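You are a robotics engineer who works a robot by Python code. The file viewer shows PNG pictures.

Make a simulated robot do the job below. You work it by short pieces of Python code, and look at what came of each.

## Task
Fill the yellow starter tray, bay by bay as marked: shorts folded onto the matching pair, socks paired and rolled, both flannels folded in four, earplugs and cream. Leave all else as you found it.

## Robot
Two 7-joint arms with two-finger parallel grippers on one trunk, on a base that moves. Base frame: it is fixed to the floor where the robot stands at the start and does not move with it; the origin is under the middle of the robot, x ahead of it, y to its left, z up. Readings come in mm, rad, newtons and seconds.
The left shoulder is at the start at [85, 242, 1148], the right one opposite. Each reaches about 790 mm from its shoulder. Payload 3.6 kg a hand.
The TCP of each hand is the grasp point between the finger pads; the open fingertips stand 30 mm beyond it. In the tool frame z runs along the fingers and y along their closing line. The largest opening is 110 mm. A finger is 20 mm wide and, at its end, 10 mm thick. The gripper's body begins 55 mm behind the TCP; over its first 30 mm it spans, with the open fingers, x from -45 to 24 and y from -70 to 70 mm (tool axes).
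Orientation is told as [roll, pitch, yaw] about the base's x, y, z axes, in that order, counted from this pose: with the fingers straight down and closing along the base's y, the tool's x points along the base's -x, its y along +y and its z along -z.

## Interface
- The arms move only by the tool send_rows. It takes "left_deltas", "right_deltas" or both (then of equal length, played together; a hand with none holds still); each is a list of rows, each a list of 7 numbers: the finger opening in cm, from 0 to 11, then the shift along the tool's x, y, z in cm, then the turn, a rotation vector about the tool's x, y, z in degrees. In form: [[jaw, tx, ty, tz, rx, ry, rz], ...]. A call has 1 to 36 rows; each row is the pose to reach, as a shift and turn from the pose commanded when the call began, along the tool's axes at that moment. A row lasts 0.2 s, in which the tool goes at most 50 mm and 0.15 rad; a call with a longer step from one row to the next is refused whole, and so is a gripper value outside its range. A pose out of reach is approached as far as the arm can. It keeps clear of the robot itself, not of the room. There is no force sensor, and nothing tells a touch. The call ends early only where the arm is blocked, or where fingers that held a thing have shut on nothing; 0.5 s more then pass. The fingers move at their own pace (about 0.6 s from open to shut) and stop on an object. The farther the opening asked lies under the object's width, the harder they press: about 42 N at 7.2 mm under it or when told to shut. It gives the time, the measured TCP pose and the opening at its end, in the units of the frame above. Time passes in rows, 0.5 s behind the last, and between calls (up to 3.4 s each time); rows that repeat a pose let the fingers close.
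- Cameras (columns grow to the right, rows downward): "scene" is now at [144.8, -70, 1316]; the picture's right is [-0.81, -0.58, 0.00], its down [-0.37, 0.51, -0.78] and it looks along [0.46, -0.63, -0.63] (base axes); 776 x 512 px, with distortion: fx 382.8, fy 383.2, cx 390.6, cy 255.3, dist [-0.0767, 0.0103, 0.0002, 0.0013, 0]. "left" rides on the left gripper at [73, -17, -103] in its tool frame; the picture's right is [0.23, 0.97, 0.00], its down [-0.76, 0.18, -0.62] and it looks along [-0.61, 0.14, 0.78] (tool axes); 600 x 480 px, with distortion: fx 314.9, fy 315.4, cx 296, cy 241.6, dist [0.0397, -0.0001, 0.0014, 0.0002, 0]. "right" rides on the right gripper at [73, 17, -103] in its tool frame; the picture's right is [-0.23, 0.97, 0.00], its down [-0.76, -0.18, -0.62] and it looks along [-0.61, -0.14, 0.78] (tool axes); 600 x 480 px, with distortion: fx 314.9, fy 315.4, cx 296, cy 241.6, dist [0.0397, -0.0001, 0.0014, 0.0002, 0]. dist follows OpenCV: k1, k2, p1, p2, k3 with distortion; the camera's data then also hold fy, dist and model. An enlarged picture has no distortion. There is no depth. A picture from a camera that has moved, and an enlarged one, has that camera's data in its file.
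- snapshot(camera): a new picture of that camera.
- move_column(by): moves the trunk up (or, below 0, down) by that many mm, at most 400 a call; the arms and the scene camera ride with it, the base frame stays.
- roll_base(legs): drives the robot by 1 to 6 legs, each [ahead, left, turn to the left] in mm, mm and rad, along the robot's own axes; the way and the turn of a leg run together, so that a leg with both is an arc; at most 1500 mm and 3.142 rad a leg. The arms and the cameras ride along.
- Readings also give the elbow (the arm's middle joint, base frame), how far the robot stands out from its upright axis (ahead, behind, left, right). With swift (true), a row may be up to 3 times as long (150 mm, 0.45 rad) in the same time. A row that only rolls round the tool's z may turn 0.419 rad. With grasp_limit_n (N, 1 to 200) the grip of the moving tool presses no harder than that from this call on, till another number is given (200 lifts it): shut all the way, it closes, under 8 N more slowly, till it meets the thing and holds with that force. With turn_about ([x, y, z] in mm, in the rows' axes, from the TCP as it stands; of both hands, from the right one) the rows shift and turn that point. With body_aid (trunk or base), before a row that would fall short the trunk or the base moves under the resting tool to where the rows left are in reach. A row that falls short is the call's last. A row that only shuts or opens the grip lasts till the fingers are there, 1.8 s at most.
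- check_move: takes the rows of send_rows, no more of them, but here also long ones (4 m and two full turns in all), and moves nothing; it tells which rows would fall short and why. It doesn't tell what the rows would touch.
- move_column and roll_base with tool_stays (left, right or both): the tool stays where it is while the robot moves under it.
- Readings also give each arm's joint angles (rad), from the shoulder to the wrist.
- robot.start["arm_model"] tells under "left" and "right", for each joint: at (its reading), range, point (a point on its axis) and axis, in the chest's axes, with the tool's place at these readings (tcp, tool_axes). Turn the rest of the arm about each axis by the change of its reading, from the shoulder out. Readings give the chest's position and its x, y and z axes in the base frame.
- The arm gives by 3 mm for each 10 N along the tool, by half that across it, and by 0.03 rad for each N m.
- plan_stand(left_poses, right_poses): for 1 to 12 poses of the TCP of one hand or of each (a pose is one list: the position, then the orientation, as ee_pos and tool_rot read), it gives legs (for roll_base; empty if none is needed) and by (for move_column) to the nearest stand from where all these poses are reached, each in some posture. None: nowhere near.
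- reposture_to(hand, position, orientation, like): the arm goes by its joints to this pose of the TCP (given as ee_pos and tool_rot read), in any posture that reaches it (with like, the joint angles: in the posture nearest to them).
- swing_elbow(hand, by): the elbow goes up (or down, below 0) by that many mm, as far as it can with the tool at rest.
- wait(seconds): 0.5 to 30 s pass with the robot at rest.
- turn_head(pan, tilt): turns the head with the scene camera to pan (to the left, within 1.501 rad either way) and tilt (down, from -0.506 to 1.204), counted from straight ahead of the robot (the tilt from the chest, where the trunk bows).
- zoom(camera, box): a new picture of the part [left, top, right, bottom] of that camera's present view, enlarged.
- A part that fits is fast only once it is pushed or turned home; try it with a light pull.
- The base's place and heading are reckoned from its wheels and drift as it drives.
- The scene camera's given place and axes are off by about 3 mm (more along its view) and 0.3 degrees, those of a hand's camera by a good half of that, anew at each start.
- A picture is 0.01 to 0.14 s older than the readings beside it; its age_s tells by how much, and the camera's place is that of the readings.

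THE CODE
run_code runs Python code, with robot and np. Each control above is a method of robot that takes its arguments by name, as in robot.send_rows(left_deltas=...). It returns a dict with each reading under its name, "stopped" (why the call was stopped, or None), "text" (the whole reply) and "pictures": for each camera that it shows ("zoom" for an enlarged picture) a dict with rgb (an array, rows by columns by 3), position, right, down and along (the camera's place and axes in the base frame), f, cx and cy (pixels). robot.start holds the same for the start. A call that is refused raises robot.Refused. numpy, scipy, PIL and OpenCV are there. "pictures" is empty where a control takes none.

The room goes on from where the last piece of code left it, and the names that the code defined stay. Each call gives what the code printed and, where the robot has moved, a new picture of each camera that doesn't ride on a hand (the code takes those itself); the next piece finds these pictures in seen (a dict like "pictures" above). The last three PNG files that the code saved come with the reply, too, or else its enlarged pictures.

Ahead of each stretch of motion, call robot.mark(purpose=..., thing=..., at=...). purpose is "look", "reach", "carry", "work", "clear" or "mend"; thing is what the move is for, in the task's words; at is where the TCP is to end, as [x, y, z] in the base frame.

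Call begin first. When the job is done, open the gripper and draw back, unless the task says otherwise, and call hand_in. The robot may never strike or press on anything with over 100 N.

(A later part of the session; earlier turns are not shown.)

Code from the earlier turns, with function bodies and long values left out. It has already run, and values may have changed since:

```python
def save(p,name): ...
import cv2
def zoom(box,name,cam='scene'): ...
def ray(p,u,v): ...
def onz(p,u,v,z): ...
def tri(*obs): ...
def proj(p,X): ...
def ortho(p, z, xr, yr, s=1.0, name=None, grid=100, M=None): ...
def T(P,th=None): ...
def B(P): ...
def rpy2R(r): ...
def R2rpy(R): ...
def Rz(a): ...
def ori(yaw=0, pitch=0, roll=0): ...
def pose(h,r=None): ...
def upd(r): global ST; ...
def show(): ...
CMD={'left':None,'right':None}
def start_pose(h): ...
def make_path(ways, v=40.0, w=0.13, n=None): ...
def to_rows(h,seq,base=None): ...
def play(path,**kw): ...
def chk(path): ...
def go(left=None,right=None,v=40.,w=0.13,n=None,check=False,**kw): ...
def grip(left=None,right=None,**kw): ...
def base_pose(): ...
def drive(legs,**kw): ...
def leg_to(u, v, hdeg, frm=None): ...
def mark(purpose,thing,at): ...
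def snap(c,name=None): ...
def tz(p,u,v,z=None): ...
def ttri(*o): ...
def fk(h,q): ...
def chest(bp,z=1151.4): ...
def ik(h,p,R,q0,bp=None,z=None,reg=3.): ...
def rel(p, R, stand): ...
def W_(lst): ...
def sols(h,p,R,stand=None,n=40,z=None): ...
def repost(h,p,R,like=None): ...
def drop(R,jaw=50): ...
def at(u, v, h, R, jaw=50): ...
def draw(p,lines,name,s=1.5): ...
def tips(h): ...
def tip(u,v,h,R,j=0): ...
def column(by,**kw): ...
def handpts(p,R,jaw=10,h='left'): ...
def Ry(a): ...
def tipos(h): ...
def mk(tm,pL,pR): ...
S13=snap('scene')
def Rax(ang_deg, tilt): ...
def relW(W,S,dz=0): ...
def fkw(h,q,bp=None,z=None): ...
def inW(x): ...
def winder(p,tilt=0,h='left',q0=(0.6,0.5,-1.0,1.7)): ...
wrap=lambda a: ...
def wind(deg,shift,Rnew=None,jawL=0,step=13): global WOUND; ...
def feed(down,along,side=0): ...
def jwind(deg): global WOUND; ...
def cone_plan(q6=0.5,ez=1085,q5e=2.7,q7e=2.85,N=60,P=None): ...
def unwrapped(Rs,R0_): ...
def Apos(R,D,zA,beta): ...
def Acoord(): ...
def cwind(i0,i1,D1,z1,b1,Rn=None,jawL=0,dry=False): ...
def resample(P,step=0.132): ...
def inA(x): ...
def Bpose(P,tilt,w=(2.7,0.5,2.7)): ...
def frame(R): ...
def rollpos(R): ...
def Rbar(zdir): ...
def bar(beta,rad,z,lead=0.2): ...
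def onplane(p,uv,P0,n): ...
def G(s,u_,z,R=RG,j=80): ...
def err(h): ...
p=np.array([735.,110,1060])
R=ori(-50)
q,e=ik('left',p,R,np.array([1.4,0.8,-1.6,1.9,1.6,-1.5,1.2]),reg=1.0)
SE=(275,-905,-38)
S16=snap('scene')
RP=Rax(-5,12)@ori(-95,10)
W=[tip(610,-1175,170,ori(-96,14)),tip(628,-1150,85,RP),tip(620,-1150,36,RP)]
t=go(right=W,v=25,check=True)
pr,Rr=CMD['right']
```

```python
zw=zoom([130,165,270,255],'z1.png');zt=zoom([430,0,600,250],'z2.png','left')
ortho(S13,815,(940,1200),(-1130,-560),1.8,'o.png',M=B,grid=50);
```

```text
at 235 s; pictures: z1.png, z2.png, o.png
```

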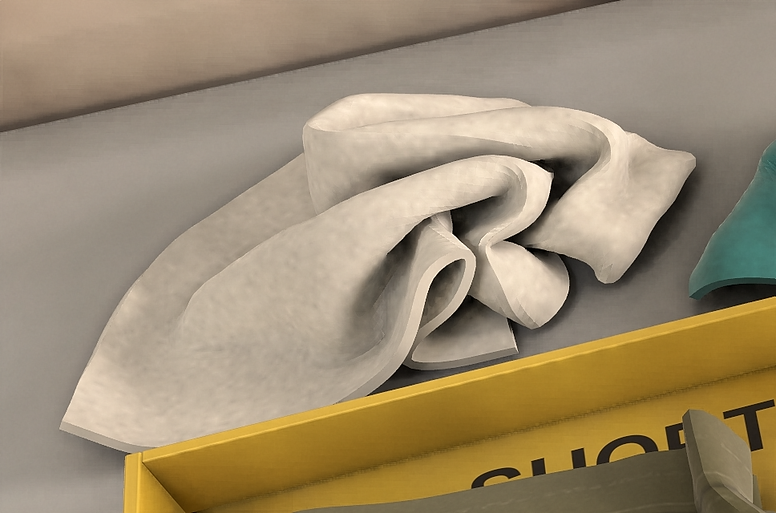

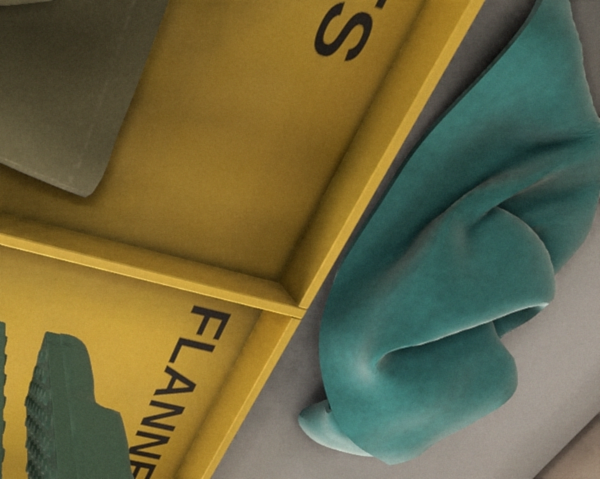

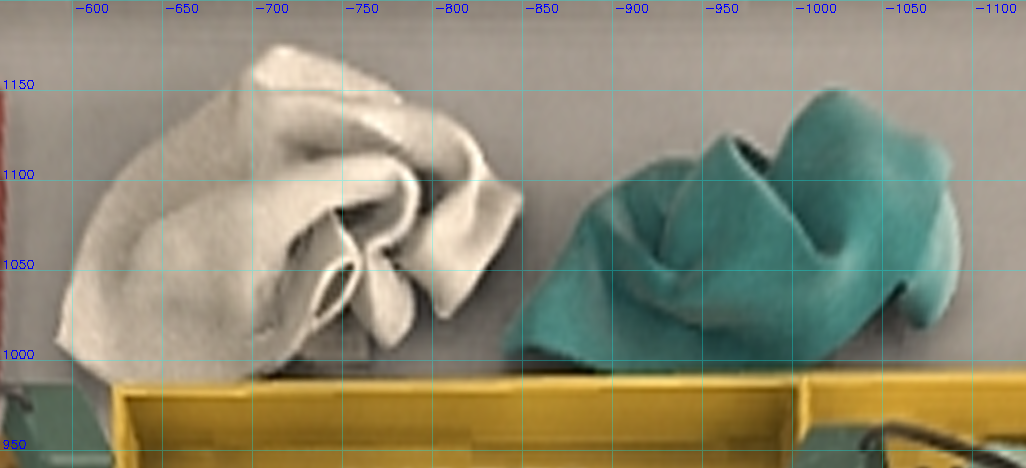

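```python
print(tz(zw,61,427,808),tz(zw,61,427,820),tz(zw,130,290,812),tz(zw,135,448,812))
RF=ori(-165,24);print(RF[:,2],RF[:,1])
W=[at(900,-760,200,ori(-125,12),40),at(1005,-608,70,RF,56)]
t=go(left=W+[at(1012,-608,0,RF,56)],v=35,check=True)
mark("reach","white flannel, its corner",at(1012,-608,0,RF,56)[0])
if 'every row' in t: go(left=W,v=35)
show();L8=snap('left','left.png');S17=snap('scene')
```

```text
[1014.1 -578.7  808. ] [1002.1 -585.8  820. ] [1081.2 -603.4  812. ] [ 989.7 -610.6  812. ]
[ 0.39287743  0.10527119 -0.91354546] [ 2.58819045e-01 -9.65925826e-01  6.93889390e-18]
16 rows: every row is in reach
left [ 994.2 -612.2  901.2] [ 1.000e-01  2.400e+01 -1.651e+02] jaw 54.9 q [ 0.98  1.36 -1.56  1.2   1.43 -0.76 -1.9 ] elb [ 697. -554. 1245.]
right [  580.9 -1225.8  1017.5] [  0.2  10.  -90.5] jaw 77.0 q [ 1.7   0.39 -1.98  1.66 -1.74  1.28 -1.39] elb [  342. -1385.  1311.]
base [ 276.7 -912.3] -37.2 chest z 1303.1 t 239.3 out [510.0, 320.0, 730.0, 410.0] stopped None
at 239 s; pictures: scene, left.png
```

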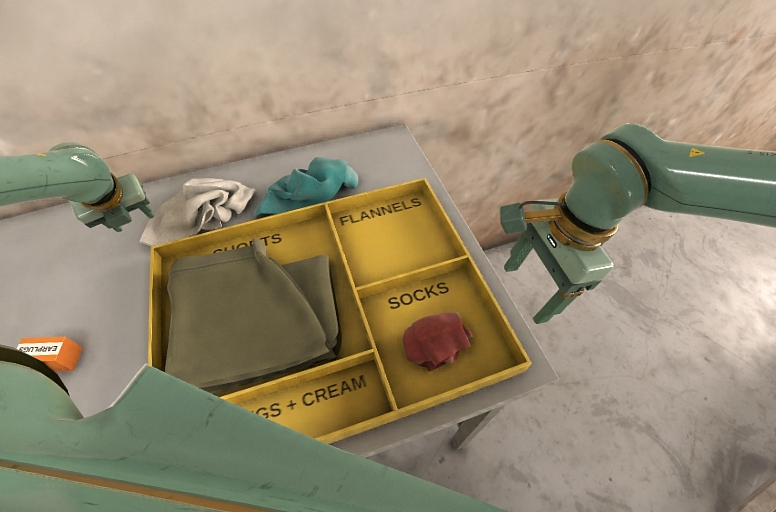

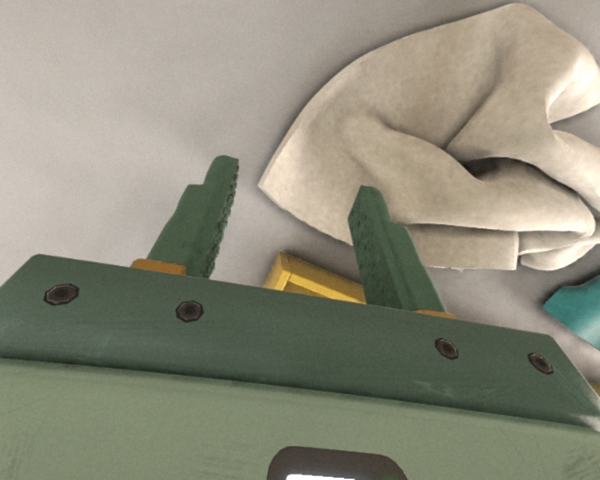

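```python
print('corner',ttri((zw,61,425),(L8,259,186)),'tray corner',ttri((zw,126,456),(L8,284,252)),'corner 2',ttri((zw,516,350),(L8,517,268)))
ortho(L8,810,(930,1200),(-800,-520),3,'o.png',M=B,grid=25);
```

```text
corner (array([ 995.4, -592.1,  828.6]), [1.4, 1.4]) tray corner (array([ 965.4, -622.2,  835.4]), [2.5, 2.5]) corner 2 (array([1011.6, -768.7,  819.1]), [18.0, 18.0])
at 239 s; pictures: o.png
```

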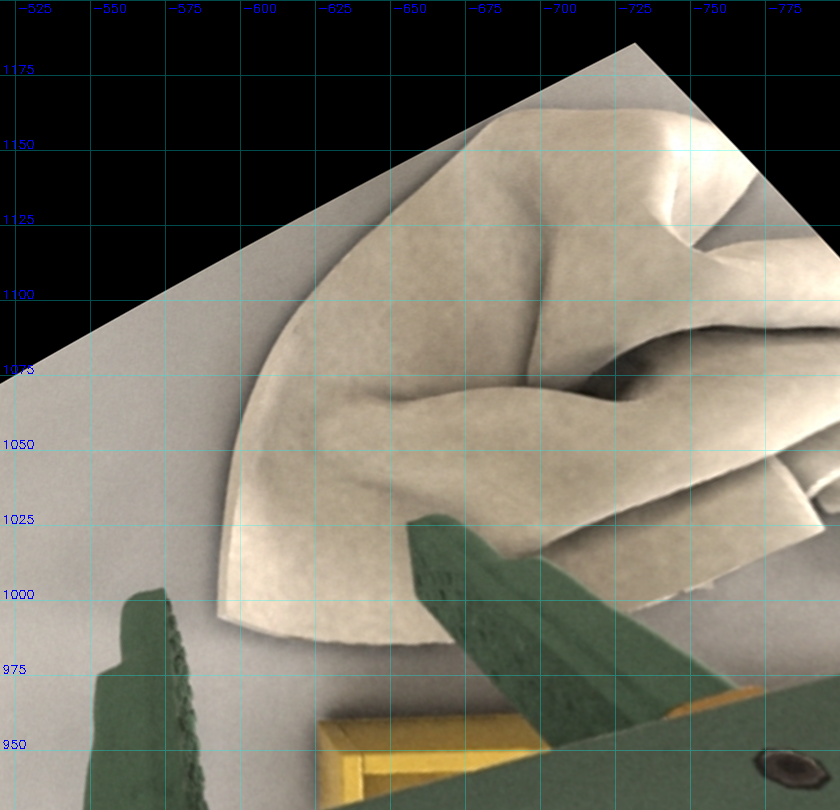

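```python
RF=ori(-148,24)
W=[at(1013,-602,40,RF,58),at(1015,-603,4,RF,58)]
t=go(left=W,v=20,check=True)
if 'every row' in t: go(left=W,v=20)
show();print(err('left'));L8=snap('left','left.png')
```

```text
6 rows: every row is in reach
left [1005.  -611.1  835. ] [-1.000e-01  2.420e+01 -1.481e+02] jaw 57.7 q [ 0.95  1.1  -1.66  0.83  1.5  -0.74 -1.69] elb [ 719. -614. 1193.]
right [  580.9 -1225.9  1017.6] [  0.2  10.  -90.5] jaw 77.0 q [ 1.7   0.39 -1.98  1.66 -1.74  1.29 -1.39] elb [  342. -1386.  1311.]
base [ 276.7 -912.3] -37.2 chest z 1302.6 t 241.0 out [510.0, 320.0, 730.0, 410.0] stopped None
[ 0.4 -1.6 -0.5]
at 241 s; pictures: scene, left.png
```

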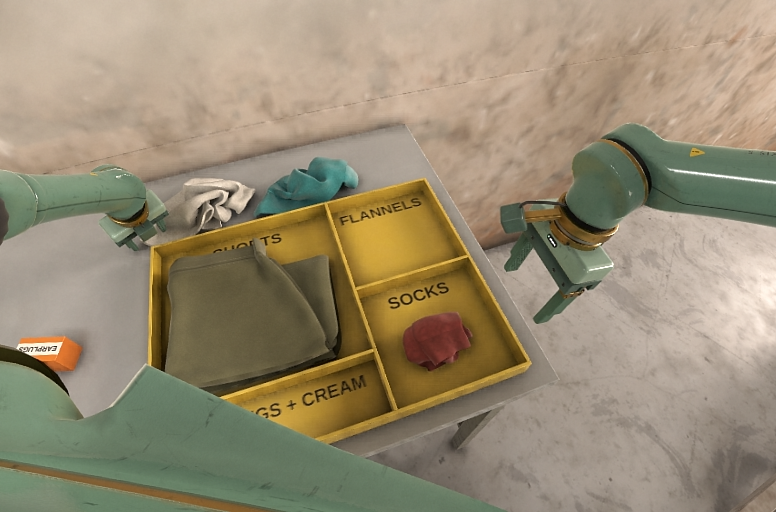

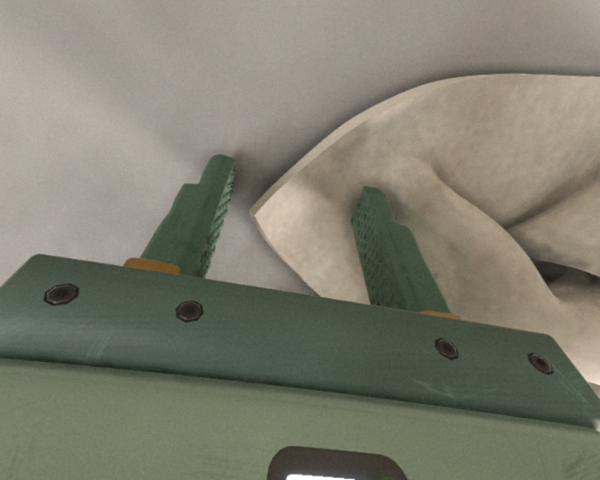

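```python
go(left=[at(1015,-603,-1.5,RF,58)],n=1);print(err('left'))
grip(left=0,grasp_limit_n=200);show();print(err('left'));L8=snap('left','left.png')
```

```text
[ 0.5 -1.3  1.9]
left [1005.2 -610.8  832.1] [   0.2   24.  -148.1] jaw 2.8 q [ 0.94  1.09 -1.65  0.81  1.51 -0.73 -1.71] elb [ 718. -616. 1190.]
right [  580.2 -1226.2  1016.9] [  0.2  10.  -90.5] jaw 77.0 q [ 1.7   0.39 -1.98  1.66 -1.74  1.28 -1.39] elb [  342. -1386.  1311.]
base [ 276.7 -912.3] -37.2 chest z 1302.7 t 242.7 out [510.0, 320.0, 730.0, 410.0] stopped None
[ 0.5 -1.3  2.1]
at 243 s; pictures: scene, left.png
```

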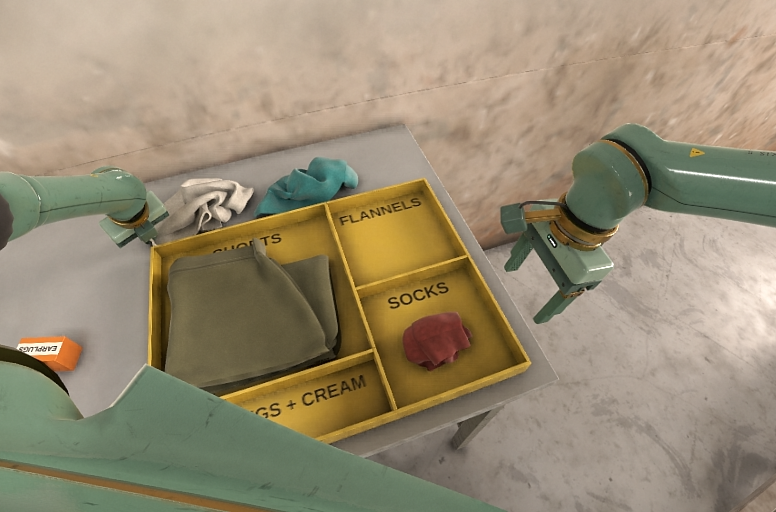

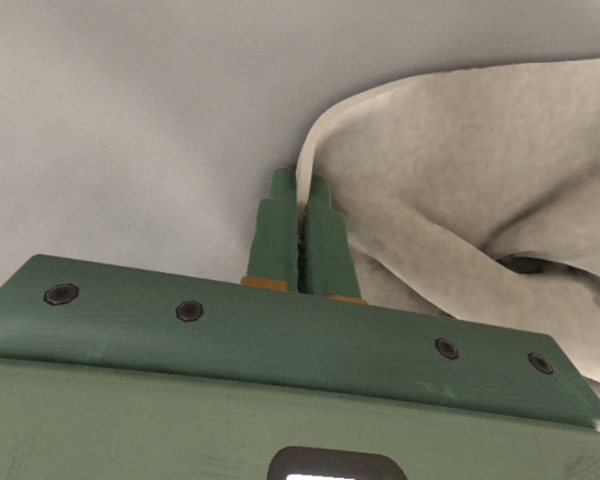

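```python
SF=(285,-40,0)
pe,Re=rel([775,100,1300],ori(-90,-21),SF)
W=[tip(1022,-622,110,ori(-148,20)),tip(1010,-670,290,ori(-145,10)),tip(940,-760,490,ori(-138,-8)),(pe-Re@[0,0,30],Re,0)]
t=go(left=W,v=35,check=True)
mark("carry","white flannel, to the free part of the table",[775,110,1330])
if 'every row' in t: go(left=W,v=35)
show();L8=snap('left','left.png')
```

```text
27 rows: left hand would fall short: row 26, 27 (row 26: joint 2, 3 at its end (1 is at the shoulder); short by 8.0 mm and 0.0 rad; another posture of the arm reaches the last pose; with body_aid the robot looks for a place from which the rows are in reach)
left [1005.2 -610.8  832.1] [   0.2   24.  -148.1] jaw 2.8 q [ 0.94  1.09 -1.65  0.81  1.51 -0.73 -1.71] elb [ 718. -616. 1190.]
right [  580.2 -1226.2  1016.9] [  0.2  10.  -90.5] jaw 77.0 q [ 1.7   0.39 -1.98  1.66 -1.74  1.28 -1.39] elb [  342. -1386.  1311.]
base [ 276.7 -912.3] -37.2 chest z 1302.7 t 242.7 out [510.0, 320.0, 730.0, 410.0] stopped None
at 243 s; pictures: scene, left.png
```

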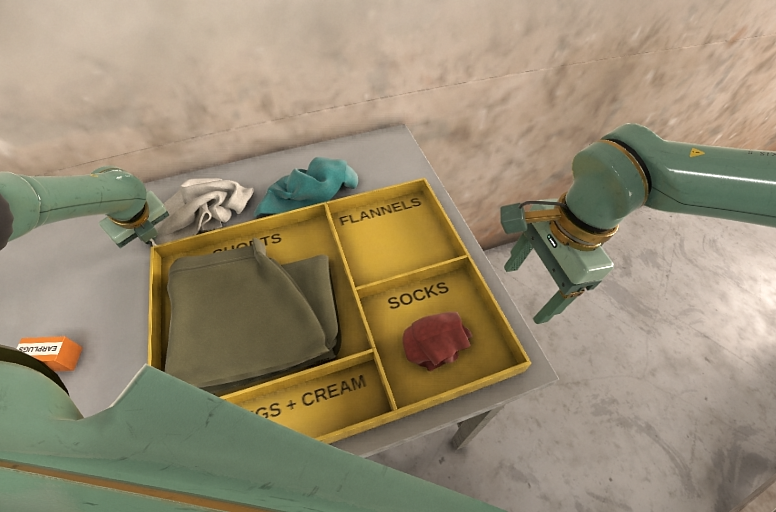

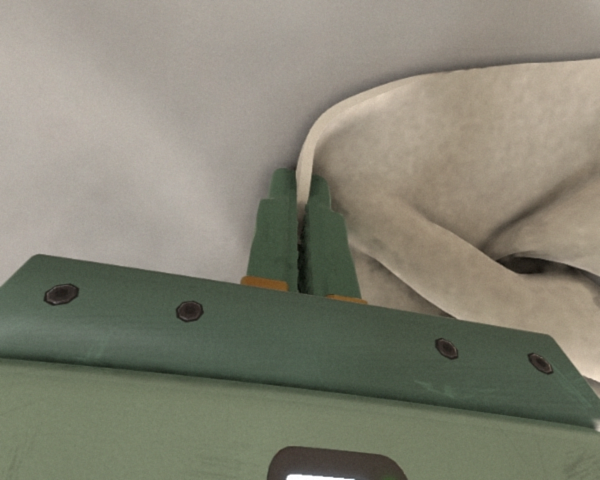

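```python
cands=[[tip(1022,-640,90,ori(-148,20)),tip(1025,-740,230,ori(-140,10)),tip(1000,-830,400,ori(-135,0)),tip(900,-960,480,ori(-130,-12)),(pe-Re@[0,0,30],Re,0)],
[tip(1022,-640,90,ori(-148,20)),tip(1025,-740,230,ori(-140,24)),tip(1010,-800,420,ori(-135,24)),tip(900,-960,480,ori(-130,5)),(pe-Re@[0,0,30],Re,0)],
[tip(1022,-640,90,ori(-148,20)),tip(1025,-740,230,Rax(0,20)@ori(-130,10)),tip(1010,-800,420,Rax(0,35)@ori(-125,0)),tip(900,-960,480,Rax(-20,30)@ori(-125,-12)),(pe-Re@[0,0,30],Rax(-37,20)@Re,0)]]
for W in cands: go(left=W,v=35,check=True)
```

```text
25 rows: every row is in reach
26 rows: every row is in reach
26 rows: every row is in reach
at 243 s; pictures: scene
```

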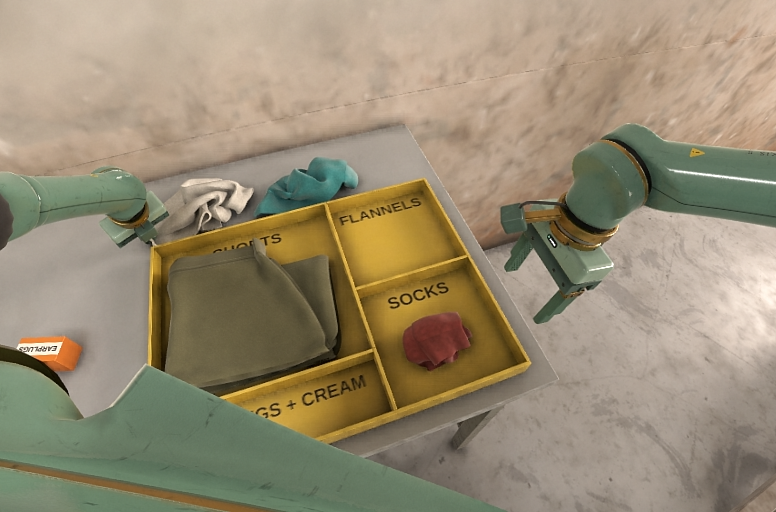

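```python
W=[tip(1022,-640,90,ori(-148,20)),tip(1030,-730,230,ori(-140,12)),tip(1020,-790,420,ori(-135,5)),tip(920,-930,490,ori(-130,-10)),(pe-Re@[0,0,30],Re,0)]
t=go(left=W,v=33,check=True)
if 'every row' in t: go(left=W,v=33)
upd(robot.turn_head(pan=0.0,tilt=0.62));show();L8=snap('left','left.png')
```

```text
28 rows: every row is in reach
left [  757.3 -1089.2  1328. ] [  -0.2  -20.9 -127.4] jaw 2.8 q [ 2.05  0.64 -1.56  1.42  2.76 -1.96 -0.06] elb [ 749. -766. 1411.]
right [  580.9 -1226.3  1017. ] [  0.2  10.  -90.5] jaw 77.0 q [ 1.7   0.39 -1.98  1.66 -1.74  1.28 -1.39] elb [  342. -1386.  1311.]
base [ 276.7 -912.3] -37.2 chest z 1302.8 t 250.6 out [550.0, 320.0, 470.0, 410.0] stopped None
at 251 s; pictures: scene, left.png
```

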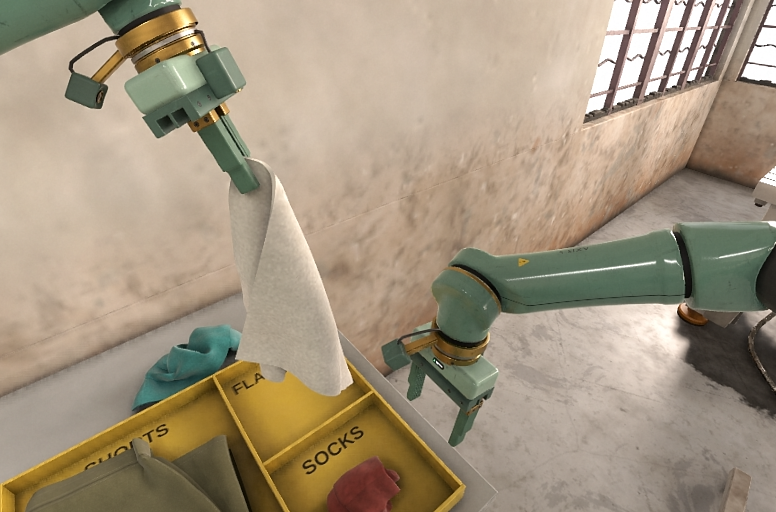

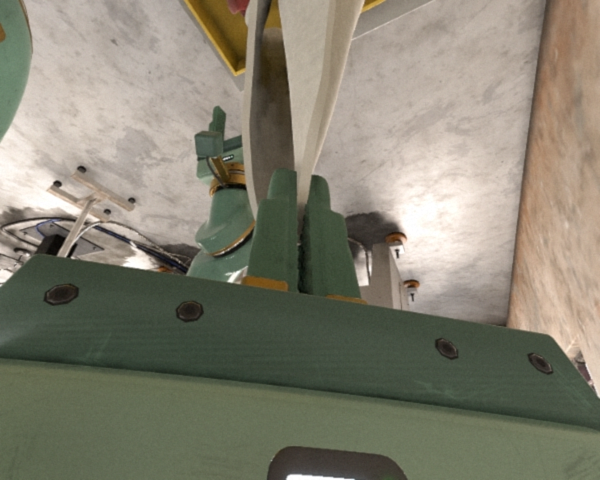

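```python
drive([leg_to(*SF)]);show()
S18=snap('scene');L8=snap('left','left.png');R8=snap('right','right.png')
zs=zoom([170,130,420,420],'z1.png')
```

```text
left [ 772.2  100.7 1327.3] [  0.2 -20.8 -89.8] jaw 2.8 q [ 2.05  0.64 -1.55  1.43  2.74 -1.94 -0.05] elb [ 568.  354. 1411.]
right [ 715.5 -115.6 1017. ] [  0.2  10.  -53.1] jaw 77.0 q [ 1.7   0.39 -1.98  1.66 -1.74  1.28 -1.39] elb [ 622. -387. 1311.]
base [281.9 -51.1] 0.1 chest z 1303.1 t 261.4 out [550.0, 320.0, 470.0, 410.0] stopped None
at 264 s; pictures: scene, left.png, right.png, z1.png
```

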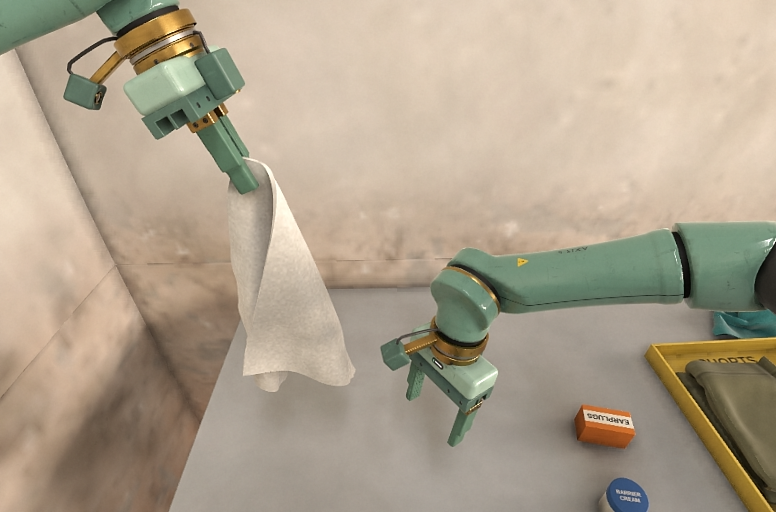

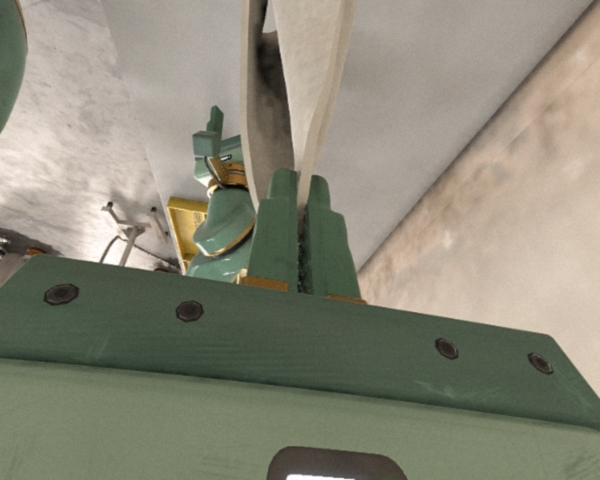

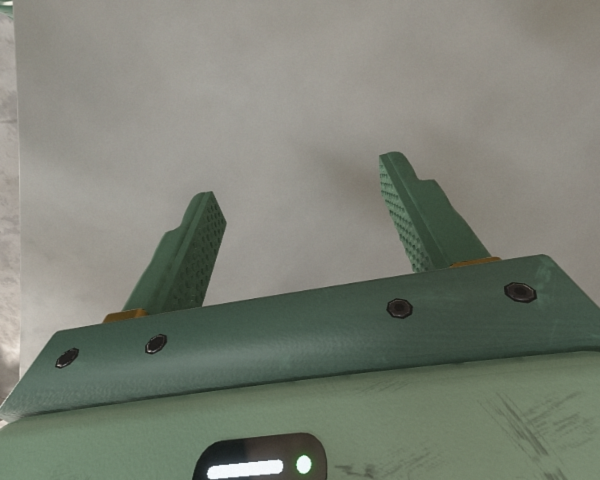

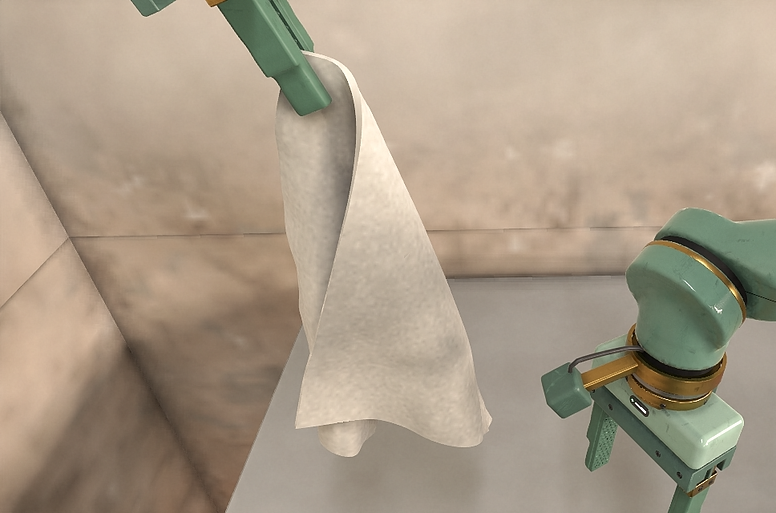

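```python
pl,Rl=start_pose('left');tl=tipos('left')
def spin(R,deg): return R@Rz(np.radians(-deg))
def tipP(t,R,j=0): return (np.array(t,float)-R@[0,0,30],R,j)
WL=[tipP(tl+[5,-15,0],spin(Rl,68)),tipP([785,55,1295],spin(Rl,135))]
WR=[([690,-150,1020],ori(-95,45),60),([660,-105,1015],ori(-135,85),50)]
t=go(left=WL,right=WR,v=35,check=True)
mark("reach","white flannel, second corner",WR[-1][0])
if 'every row' in t: go(left=WL,right=WR,v=35)
show();S18=snap('scene');L8=snap('left','left.png');R8=snap('right','right.png')
zs=zoom([200,180,470,460],'z1.png')
```

```text
20 rows: every row is in reach
left [ 784.3   66.6 1323.2] [-15.1  14.3  43.3] jaw 2.8 q [ 2.16  0.53 -1.76  1.36  2.79 -1.78  2.17] elb [ 573.  322. 1439.]
right [ 659.6 -103.8 1015.5] [   0.5   85.1 -134.5] jaw 49.3 q [-0.05  0.53 -0.64  2.13 -2.88  0.24 -0.04] elb [ 315. -437. 1024.]
base [281.9 -51.1] 0.1 chest z 1303.5 t 269.1 out [560.0, 320.0, 450.0, 460.0] stopped None
at 272 s; pictures: scene, left.png, right.png, z1.png
```

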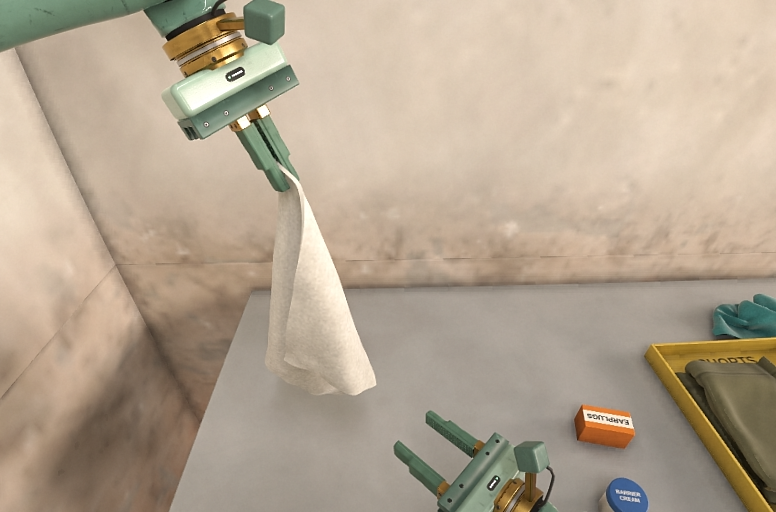

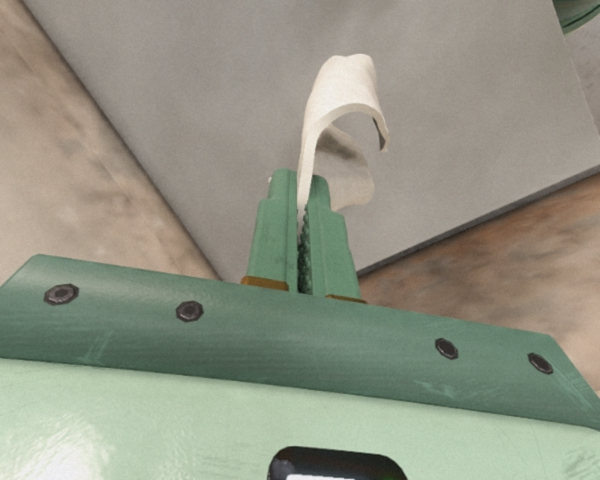

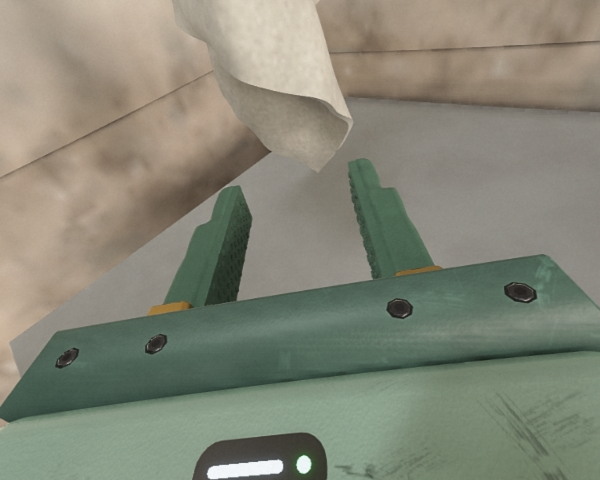

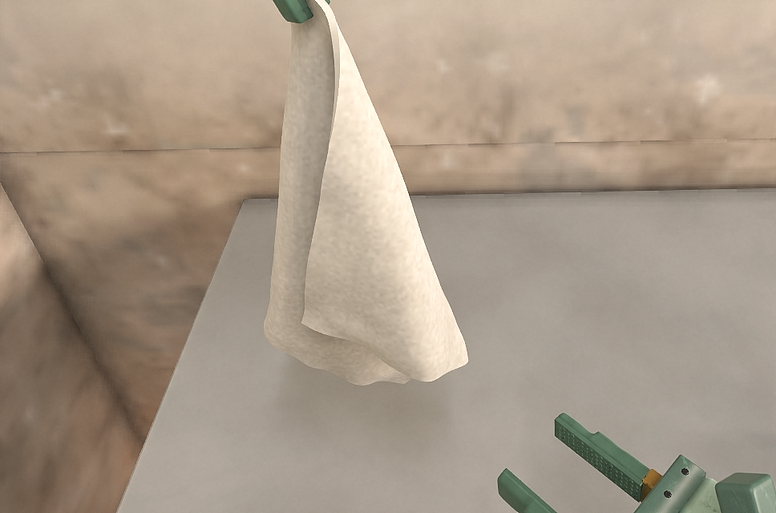

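```python
Rn=ori(43,-24)
WL=[tipP([790,60,1290],Rn)]
t=go(left=WL,w=0.1,check=True)
if 'every row' in t: go(left=WL,w=0.1)
show();S18=snap('scene');L8=snap('left','left.png');R8=snap('right','right.png')
zs=zoom([200,180,470,460],'z1.png')
```

```text
9 rows: every row is in reach
left [ 780.2   52.5 1318.2] [ -0.1 -24.   43. ] jaw 2.8 q [ 2.36  0.25 -1.98  1.49  2.5  -1.92  2.45] elb [ 563.  241. 1500.]
right [ 658.9 -104.  1014.8] [   0.4   85.1 -134.6] jaw 49.3 q [-0.05  0.53 -0.64  2.13 -2.88  0.24 -0.04] elb [ 314. -436. 1024.]
base [281.9 -51.1] 0.1 chest z 1303.5 t 274.7 out [540.0, 320.0, 370.0, 460.0] stopped None
at 277 s; pictures: scene, left.png, right.png, z1.png
```

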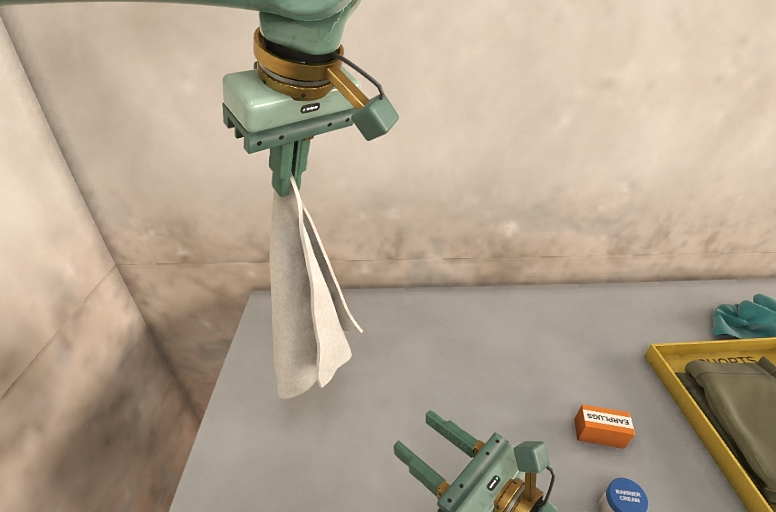

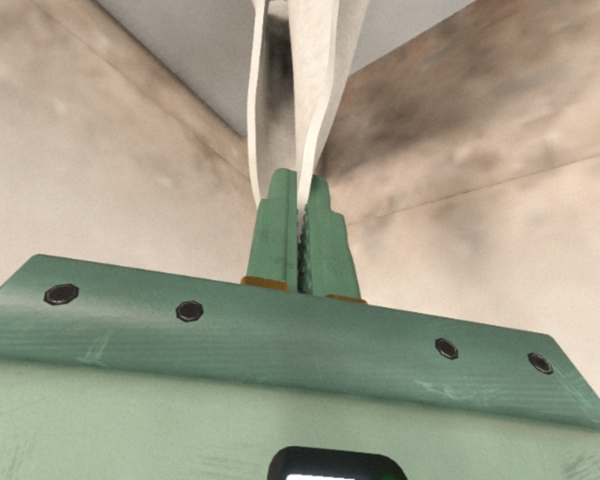

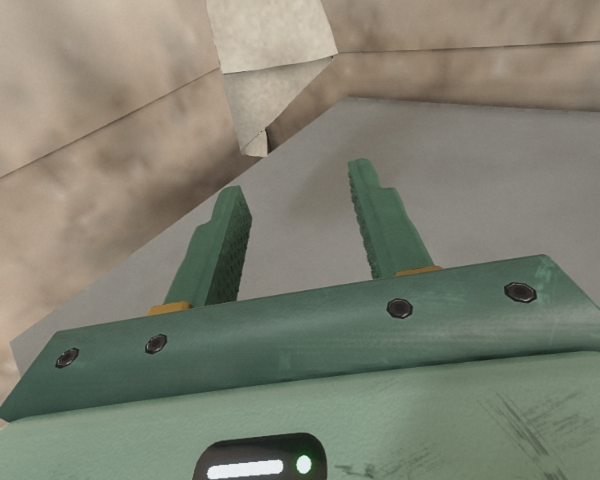

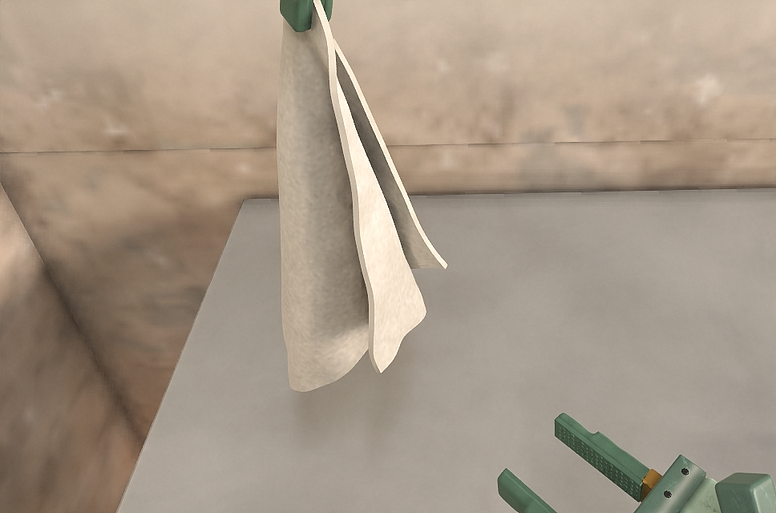

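```python
zr=zoom([170,0,380,170],'z2.png','right')
tl=tipos('left')
for a in [(446,266),(381,373),(425,316),(300,390),(412,268)]:
    for b in [(337,52),(222,73),(243,154),(267,155),(263,129)]:
        x,e=ttri((zs,*a),(R8,*b))
        if e[0]<9: print(a,b,x,e,round(np.linalg.norm(x-tl)))
```

```text
(446, 266) (337, 52) [ 821.1   -7.  1031.3] [8.3, 8.3] 269
(381, 373) (222, 73) [ 723.7   29.1 1038.9] [7.1, 7.1] 262
(381, 373) (267, 155) [762.6  46.1 962.5] [5.7, 5.7] 329
(381, 373) (263, 129) [755.5  40.5 985.7] [2.1, 2.1] 307
(300, 390) (243, 154) [774.1 121.4 934. ] [1.9, 1.9] 362
(412, 268) (337, 52) [ 842.3   20.9 1017.5] [0.8, 0.8] 280
at 280 s; pictures: z2.png
```

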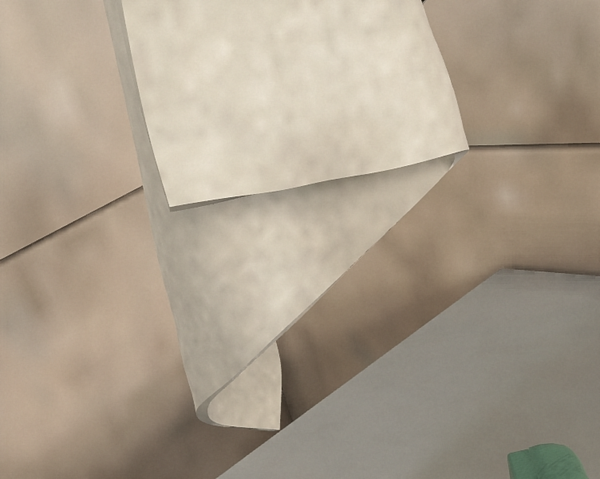

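```python
R8=snap('right','right.png');zs=zoom([240,170,400,420],'z1.png');zl=zoom([200,0,400,200],'z2.png','left');R9=snap('right')
print(np.abs(R8['rgb'].astype(int)-R9['rgb']).max(),np.abs(cv2.blur(R8['rgb'],(5,5)).astype(int)-cv2.blur(R9['rgb'],(5,5))).max())
```

```text
25 22
at 280 s; pictures: right.png, z1.png, z2.png
```

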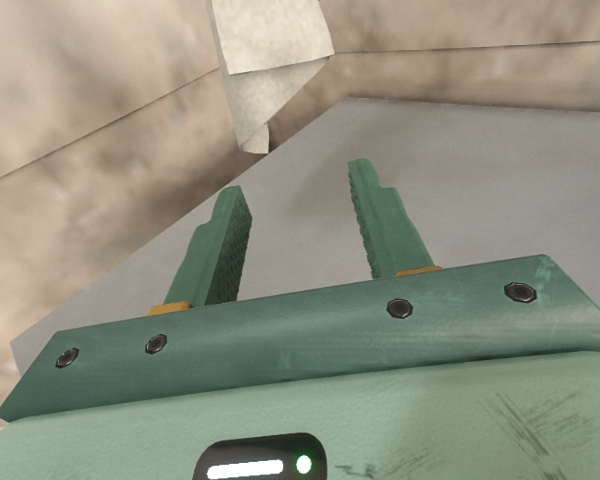

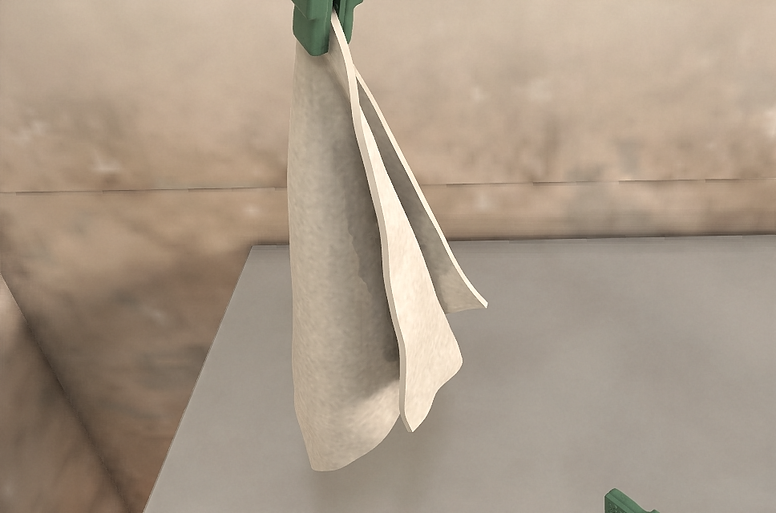

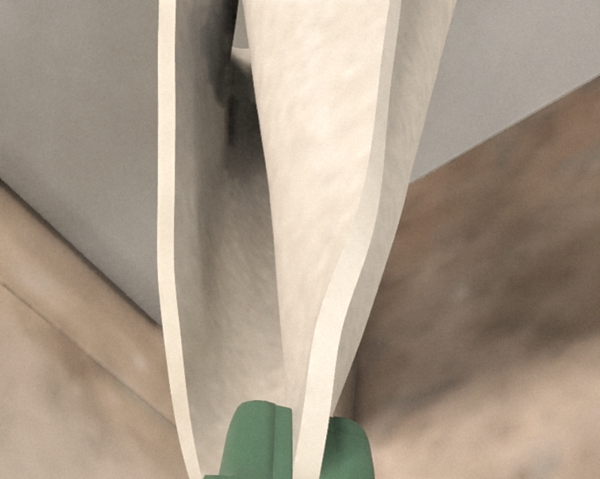

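```python
R8=snap('right');zr=zoom([170,0,380,170],'z2.png','right');zs=zoom([240,170,400,420],'z1.png')
```

```text
at 280 s; pictures: z2.png, z1.png
```

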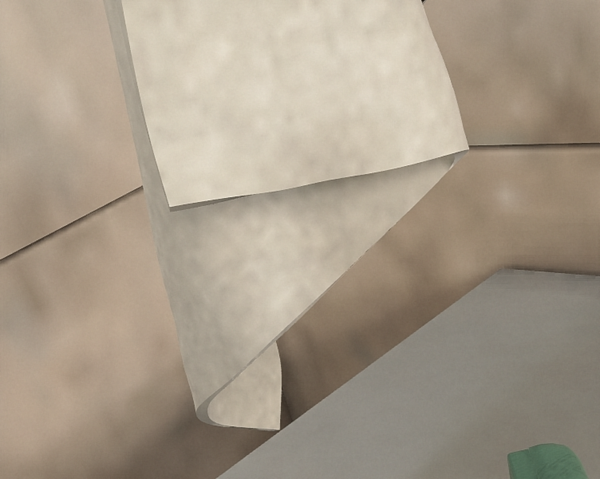

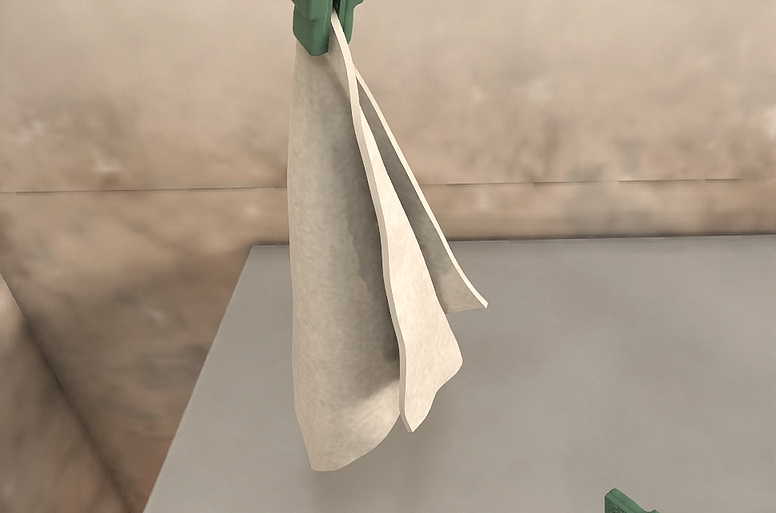

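```python
C4,e=ttri((zs,411,432),(zr,170,208));print('C4',C4,e)
F,e=ttri((zs,462,362),(zr,468,150));print('fold',F,e)
print('low fold',ttri((zs,320,470),(zr,203,420)))
E,e=ttri((zs,392,300),(zr,122,5));print('edge',E,e)
print('heading',np.degrees(np.arctan2(F[1]-C4[1],F[0]-C4[0])))
for uv in [(120,2),(140,100),(170,208),(270,192),(370,172),(468,150)]:
    n=np.cross(F-C4,[0,0,1.]);n/=np.linalg.norm(n);print(uv,onplane(zr,uv,C4,n).round())
```

```text
C4 [ 731.2   28.9 1036.7] [4.7, 4.7]
fold [ 804.3   -1.5 1023.9] [7.1, 7.1]
low fold (array([766.2, 113.6, 941.7]), [5.3, 5.3])
edge [ 774.6   52.9 1087.4] [18.4, 18.4]
heading -22.580895807470316
(120, 2) [ 739.   26. 1080.]
(140, 100) [ 736.   27. 1062.]
(170, 208) [ 735.   27. 1039.]
(270, 192) [ 759.   17. 1034.]
(370, 172) [ 784.    7. 1031.]
(468, 150) [ 811.   -4. 1027.]
at 280 s; pictures: none, as the robot has not moved
```

```python
C4=np.array([733.,28,1038])
def appr(hdg,down,camup=True):
    return ori(hdg-180,90-down) if camup else ori(hdg,-(90-down))
ein=np.array([np.cos(np.radians(-22)),np.sin(np.radians(-22)),-0.15]);ein/=np.linalg.norm(ein)
tg=C4+30*ein+np.array([3,0,26])
for hdg in [10,0,-10]:
    for dn in [20,35,50]:
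        R=appr(hdg,dn);W=[tipP(tg-75*R[:,2],R,50),tipP(tg,R,50)]
        print(hdg,dn,chk(make_path({'right':W}))[:110])
R=appr(-10,25,False)
for s in sols('right',*tipP(tg,R)[:2],n=30)[:6]: print(s[0].round(2),s[1].round(),round(s[2],2))
```

```text
10 20 right hand would fall short: row 2, 3, 4, 5, 6, 7, 8 (row 2: the arm would meet the robot's body; short by 14.
10 35 right hand would fall short: row 2, 3, 4, 5, 6, 7, 8, 9, 10 (row 2: the arm would meet the robot's body; short
10 50 right hand would fall short: row 2, 3, 4, 5, 6, 7, 8, 9, 10, 11 (row 2: the arm would meet the robot's body; s
0 20 right hand would fall short: row 2, 3, 4, 5, 6, 7, 8, 9, 10 (row 2: the arm would meet the robot's body; short
0 35 right hand would fall short: row 2, 3, 4, 5, 6, 7, 8, 9, 10, 11 (row 2: the arm would meet the robot's body; s
0 50 right hand would fall short: row 2, 3, 4, 5, 6, 7, 8, 9, 10, 11, 12 (row 2: the arm would meet the robot's bod
-10 20 right hand would fall short: row 2, 3, 4, 5, 6, 7, 8, 9, 10, 11 (row 2: the arm would meet the robot's body; s
-10 35 right hand would fall short: row 2, 3, 4, 5, 6, 7, 8, 9, 10, 11, 12 (row 2: the arm would meet the robot's bod
-10 50 right hand would fall short: row 2, 3, 4, 5, 6, 7, 8, 9, 10, 11, 12, 13 (row 2: the arm would meet the robot's
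[ 1.11 -0.09 -1.6   1.66  2.11  2.46 -2.44] [ 590. -237. 1148.] 0.31
[ 0.93 -0.1  -1.44  1.66  1.94  2.39 -2.58] [ 561. -234. 1107.] 0.3
[ 0.86 -0.11 -1.37  1.66  0.47 -2.34  2.24] [ 546. -231. 1091.] 0.29
[ 0.83 -0.12 -1.34  1.66  0.42 -2.31  2.2 ] [ 540. -229. 1086.] 0.29
[ 1.44 -0.14 -1.89  1.66  2.59  2.37 -2.01] [ 621. -221. 1233.] 0.26
[ 0.67 -0.16 -1.2   1.66  1.77  2.17 -2.71] [ 505. -215. 1059.] 0.24
at 280 s; pictures: scene
```

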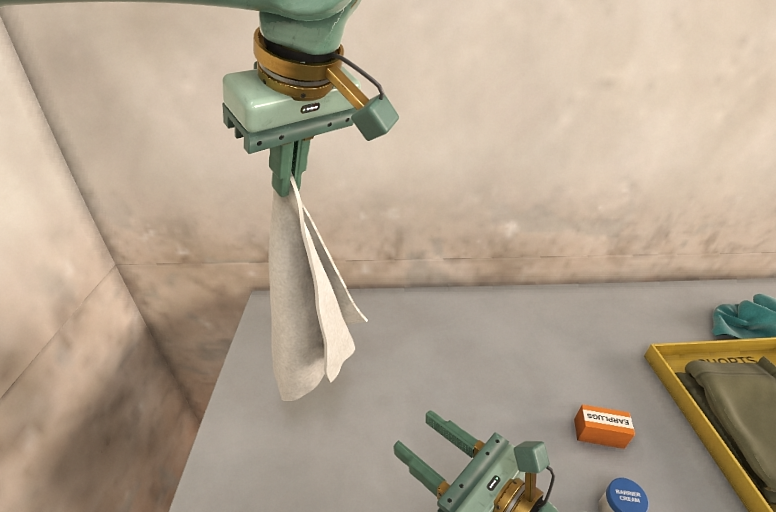

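```python
L8=snap('left');tl=tipos('left')
o,r=ray(zs,486,305);o=T(o);r=T(r)
for s in range(470,680,20):
    x=o+s*r;print(s,x.round(),round(np.linalg.norm(x-tl)),proj(L8,B(x))[0].round(),proj(R8,B(x))[0].round())
for a,b in [((370,90),(250,140)),((400,150),(248,60)),((430,215),(252,10))]:
    best=[]
    for v in range(0,200,5):
        u=np.interp(v,[0,50,100,150,200],[258,252,249,250,257]);x,e=ttri((zs,*a),(L8,u,v));best.append((e[0],v,x))
    print(a,min(best,key=lambda t:t[0]))
```

```text
470 [ 739.  -23. 1142.] 177 [ 315. -271.] [ 210. -231.]
490 [ 753.  -22. 1128.] 185 [ 292. -235.] [ 249. -167.]
510 [ 767.  -21. 1114.] 195 [ 273. -207.] [ 279. -119.]
530 [ 781.  -19. 1100.] 206 [ 257. -183.] [303. -81.]
550 [ 795.  -18. 1086.] 219 [ 244. -164.] [323. -50.]
570 [ 809.  -17. 1071.] 233 [ 233. -148.] [339. -24.]
590 [ 823.  -16. 1057.] 247 [ 224. -134.] [353.  -3.]
610 [ 837.  -15. 1043.] 262 [ 215. -122.] [365.  16.]
630 [ 851.  -13. 1029.] 278 [ 208. -111.] [375.  32.]
650 [ 865.  -12. 1015.] 294 [ 202. -102.] [385.  46.]
670 [ 879.  -11. 1001.] 311 [196. -94.] [393.  58.]
(370, 90) (0.3, 130, array([ 817.4,   47.7, 1246.1]))
(400, 150) (0.0, 55, array([ 809.7,   32. , 1207.2]))
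(430, 215) (5.2, 0, array([ 810.1,   22.2, 1156.5]))
at 280 s; pictures: none, as the robot has not moved
```

```python
R=appr(62,12);W=[tipP([775,-88,1092],R,44)]
t=go(right=W,check=True)
if 'every row' in t: go(right=W,v=30)
show();R8=snap('right','right.png');zs=zoom([270,220,450,420],'z1.png')
```

```text
5 rows: every row is in reach
left [ 780.3   52.3 1317.7] [  0.  -23.9  43. ] jaw 2.8 q [ 2.37  0.25 -1.98  1.48  2.51 -1.92  2.44] elb [ 562.  240. 1499.]
right [ 760.3 -112.6 1098.9] [-1.00e-01  7.81e+01 -1.18e+02] jaw 43.4 q [ 0.74  0.79 -0.99  1.95 -1.85  0.38 -0.51] elb [ 486. -497. 1127.]
base [281.9 -51.1] 0.1 chest z 1302.1 t 281.8 out [540.0, 320.0, 370.0, 520.0] stopped None
at 282 s; pictures: scene, right.png, z1.png
```

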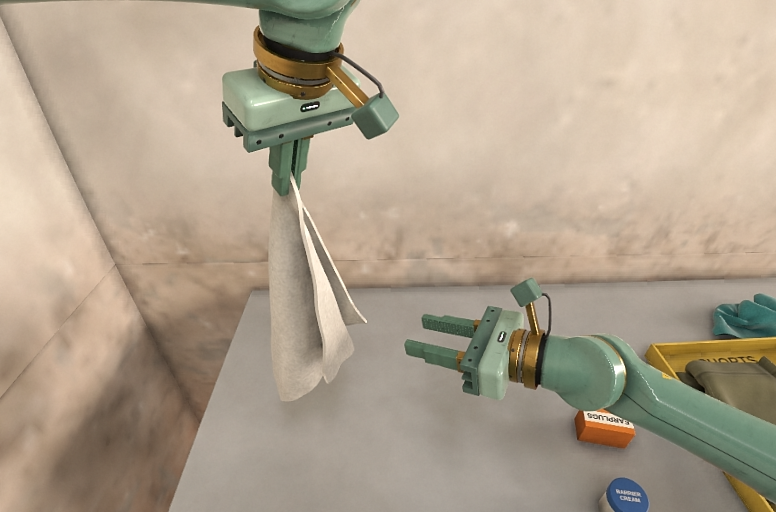

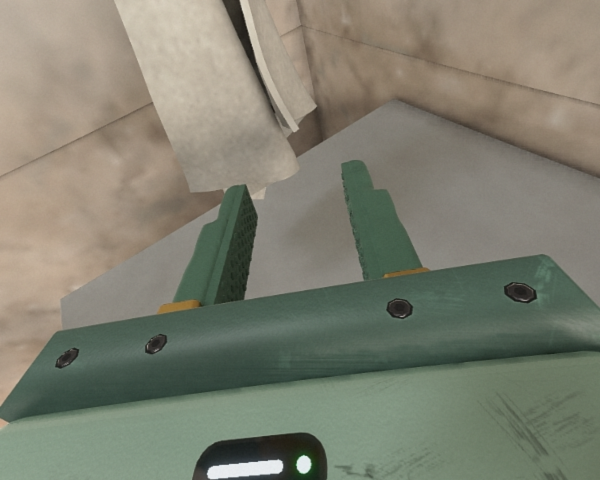

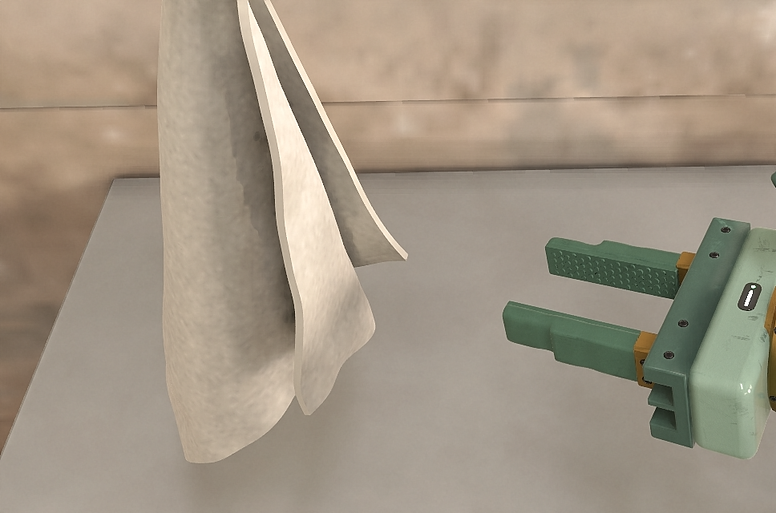

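```python
pr,Rr=pose('right')
def inH(h,x):
    p,R=pose(h);return (R.T@(np.array(x)-p)).round(1)
for n,a,b in [('C2',(406,258),(296,130)),('fold',(375,328),(296,172)),('C4',(307,414),(190,191))]:
    x,e=ttri((zs,*a),(R8,*b));print(n,x,e,inH('right',x))
# edge points
for b in [(275,92),(258,55),(247,15)]:
    best=[]
    for v in range(0,258,3):
        u=np.interp(v,[0,60,120,180,220,258],[270,298,325,352,375,406]);x,e=ttri((zs,u,v),(R8,*b));best.append((e[0],v,x))
    x=min(best,key=lambda t:t[0]);print(b,x,inH('right',x[2]))
x,e=ttri((zs,527,320),(R8,236,187));print('near fingertip',x,e,inH('right',x))
zr=zoom([200,0,400,200],'z2.png','right')
```

```text
C2 [ 809.6  -15.9 1072.2] [3.8, 3.8] [ -3.7  -1.7 111.7]
fold [ 807.3    6.2 1019.6] [7.5, 7.5] [-51.4 -14.  140.6]
C4 [ 727.1   34.4 1037.9] [2.7, 2.7] [-36.1 -98.1 124.5]
(275, 92) (0.1, 219, array([8.1090e+02, 6.0000e-01, 1.0968e+03])) [ 23.5  -8.3 121.5]
(258, 55) (0.0, 192, array([ 809.4,    8. , 1118.4])) [ 45.8 -13.  122.8]
(247, 15) (0.0, 162, array([ 812.5,   15.1, 1137.3])) [ 65.9 -13.6 126.4]
near fingertip [ 744.7  -79.7 1098.8] [7.7, 7.7] [  4.4 -29.2  21.3]
at 282 s; pictures: z2.png
```

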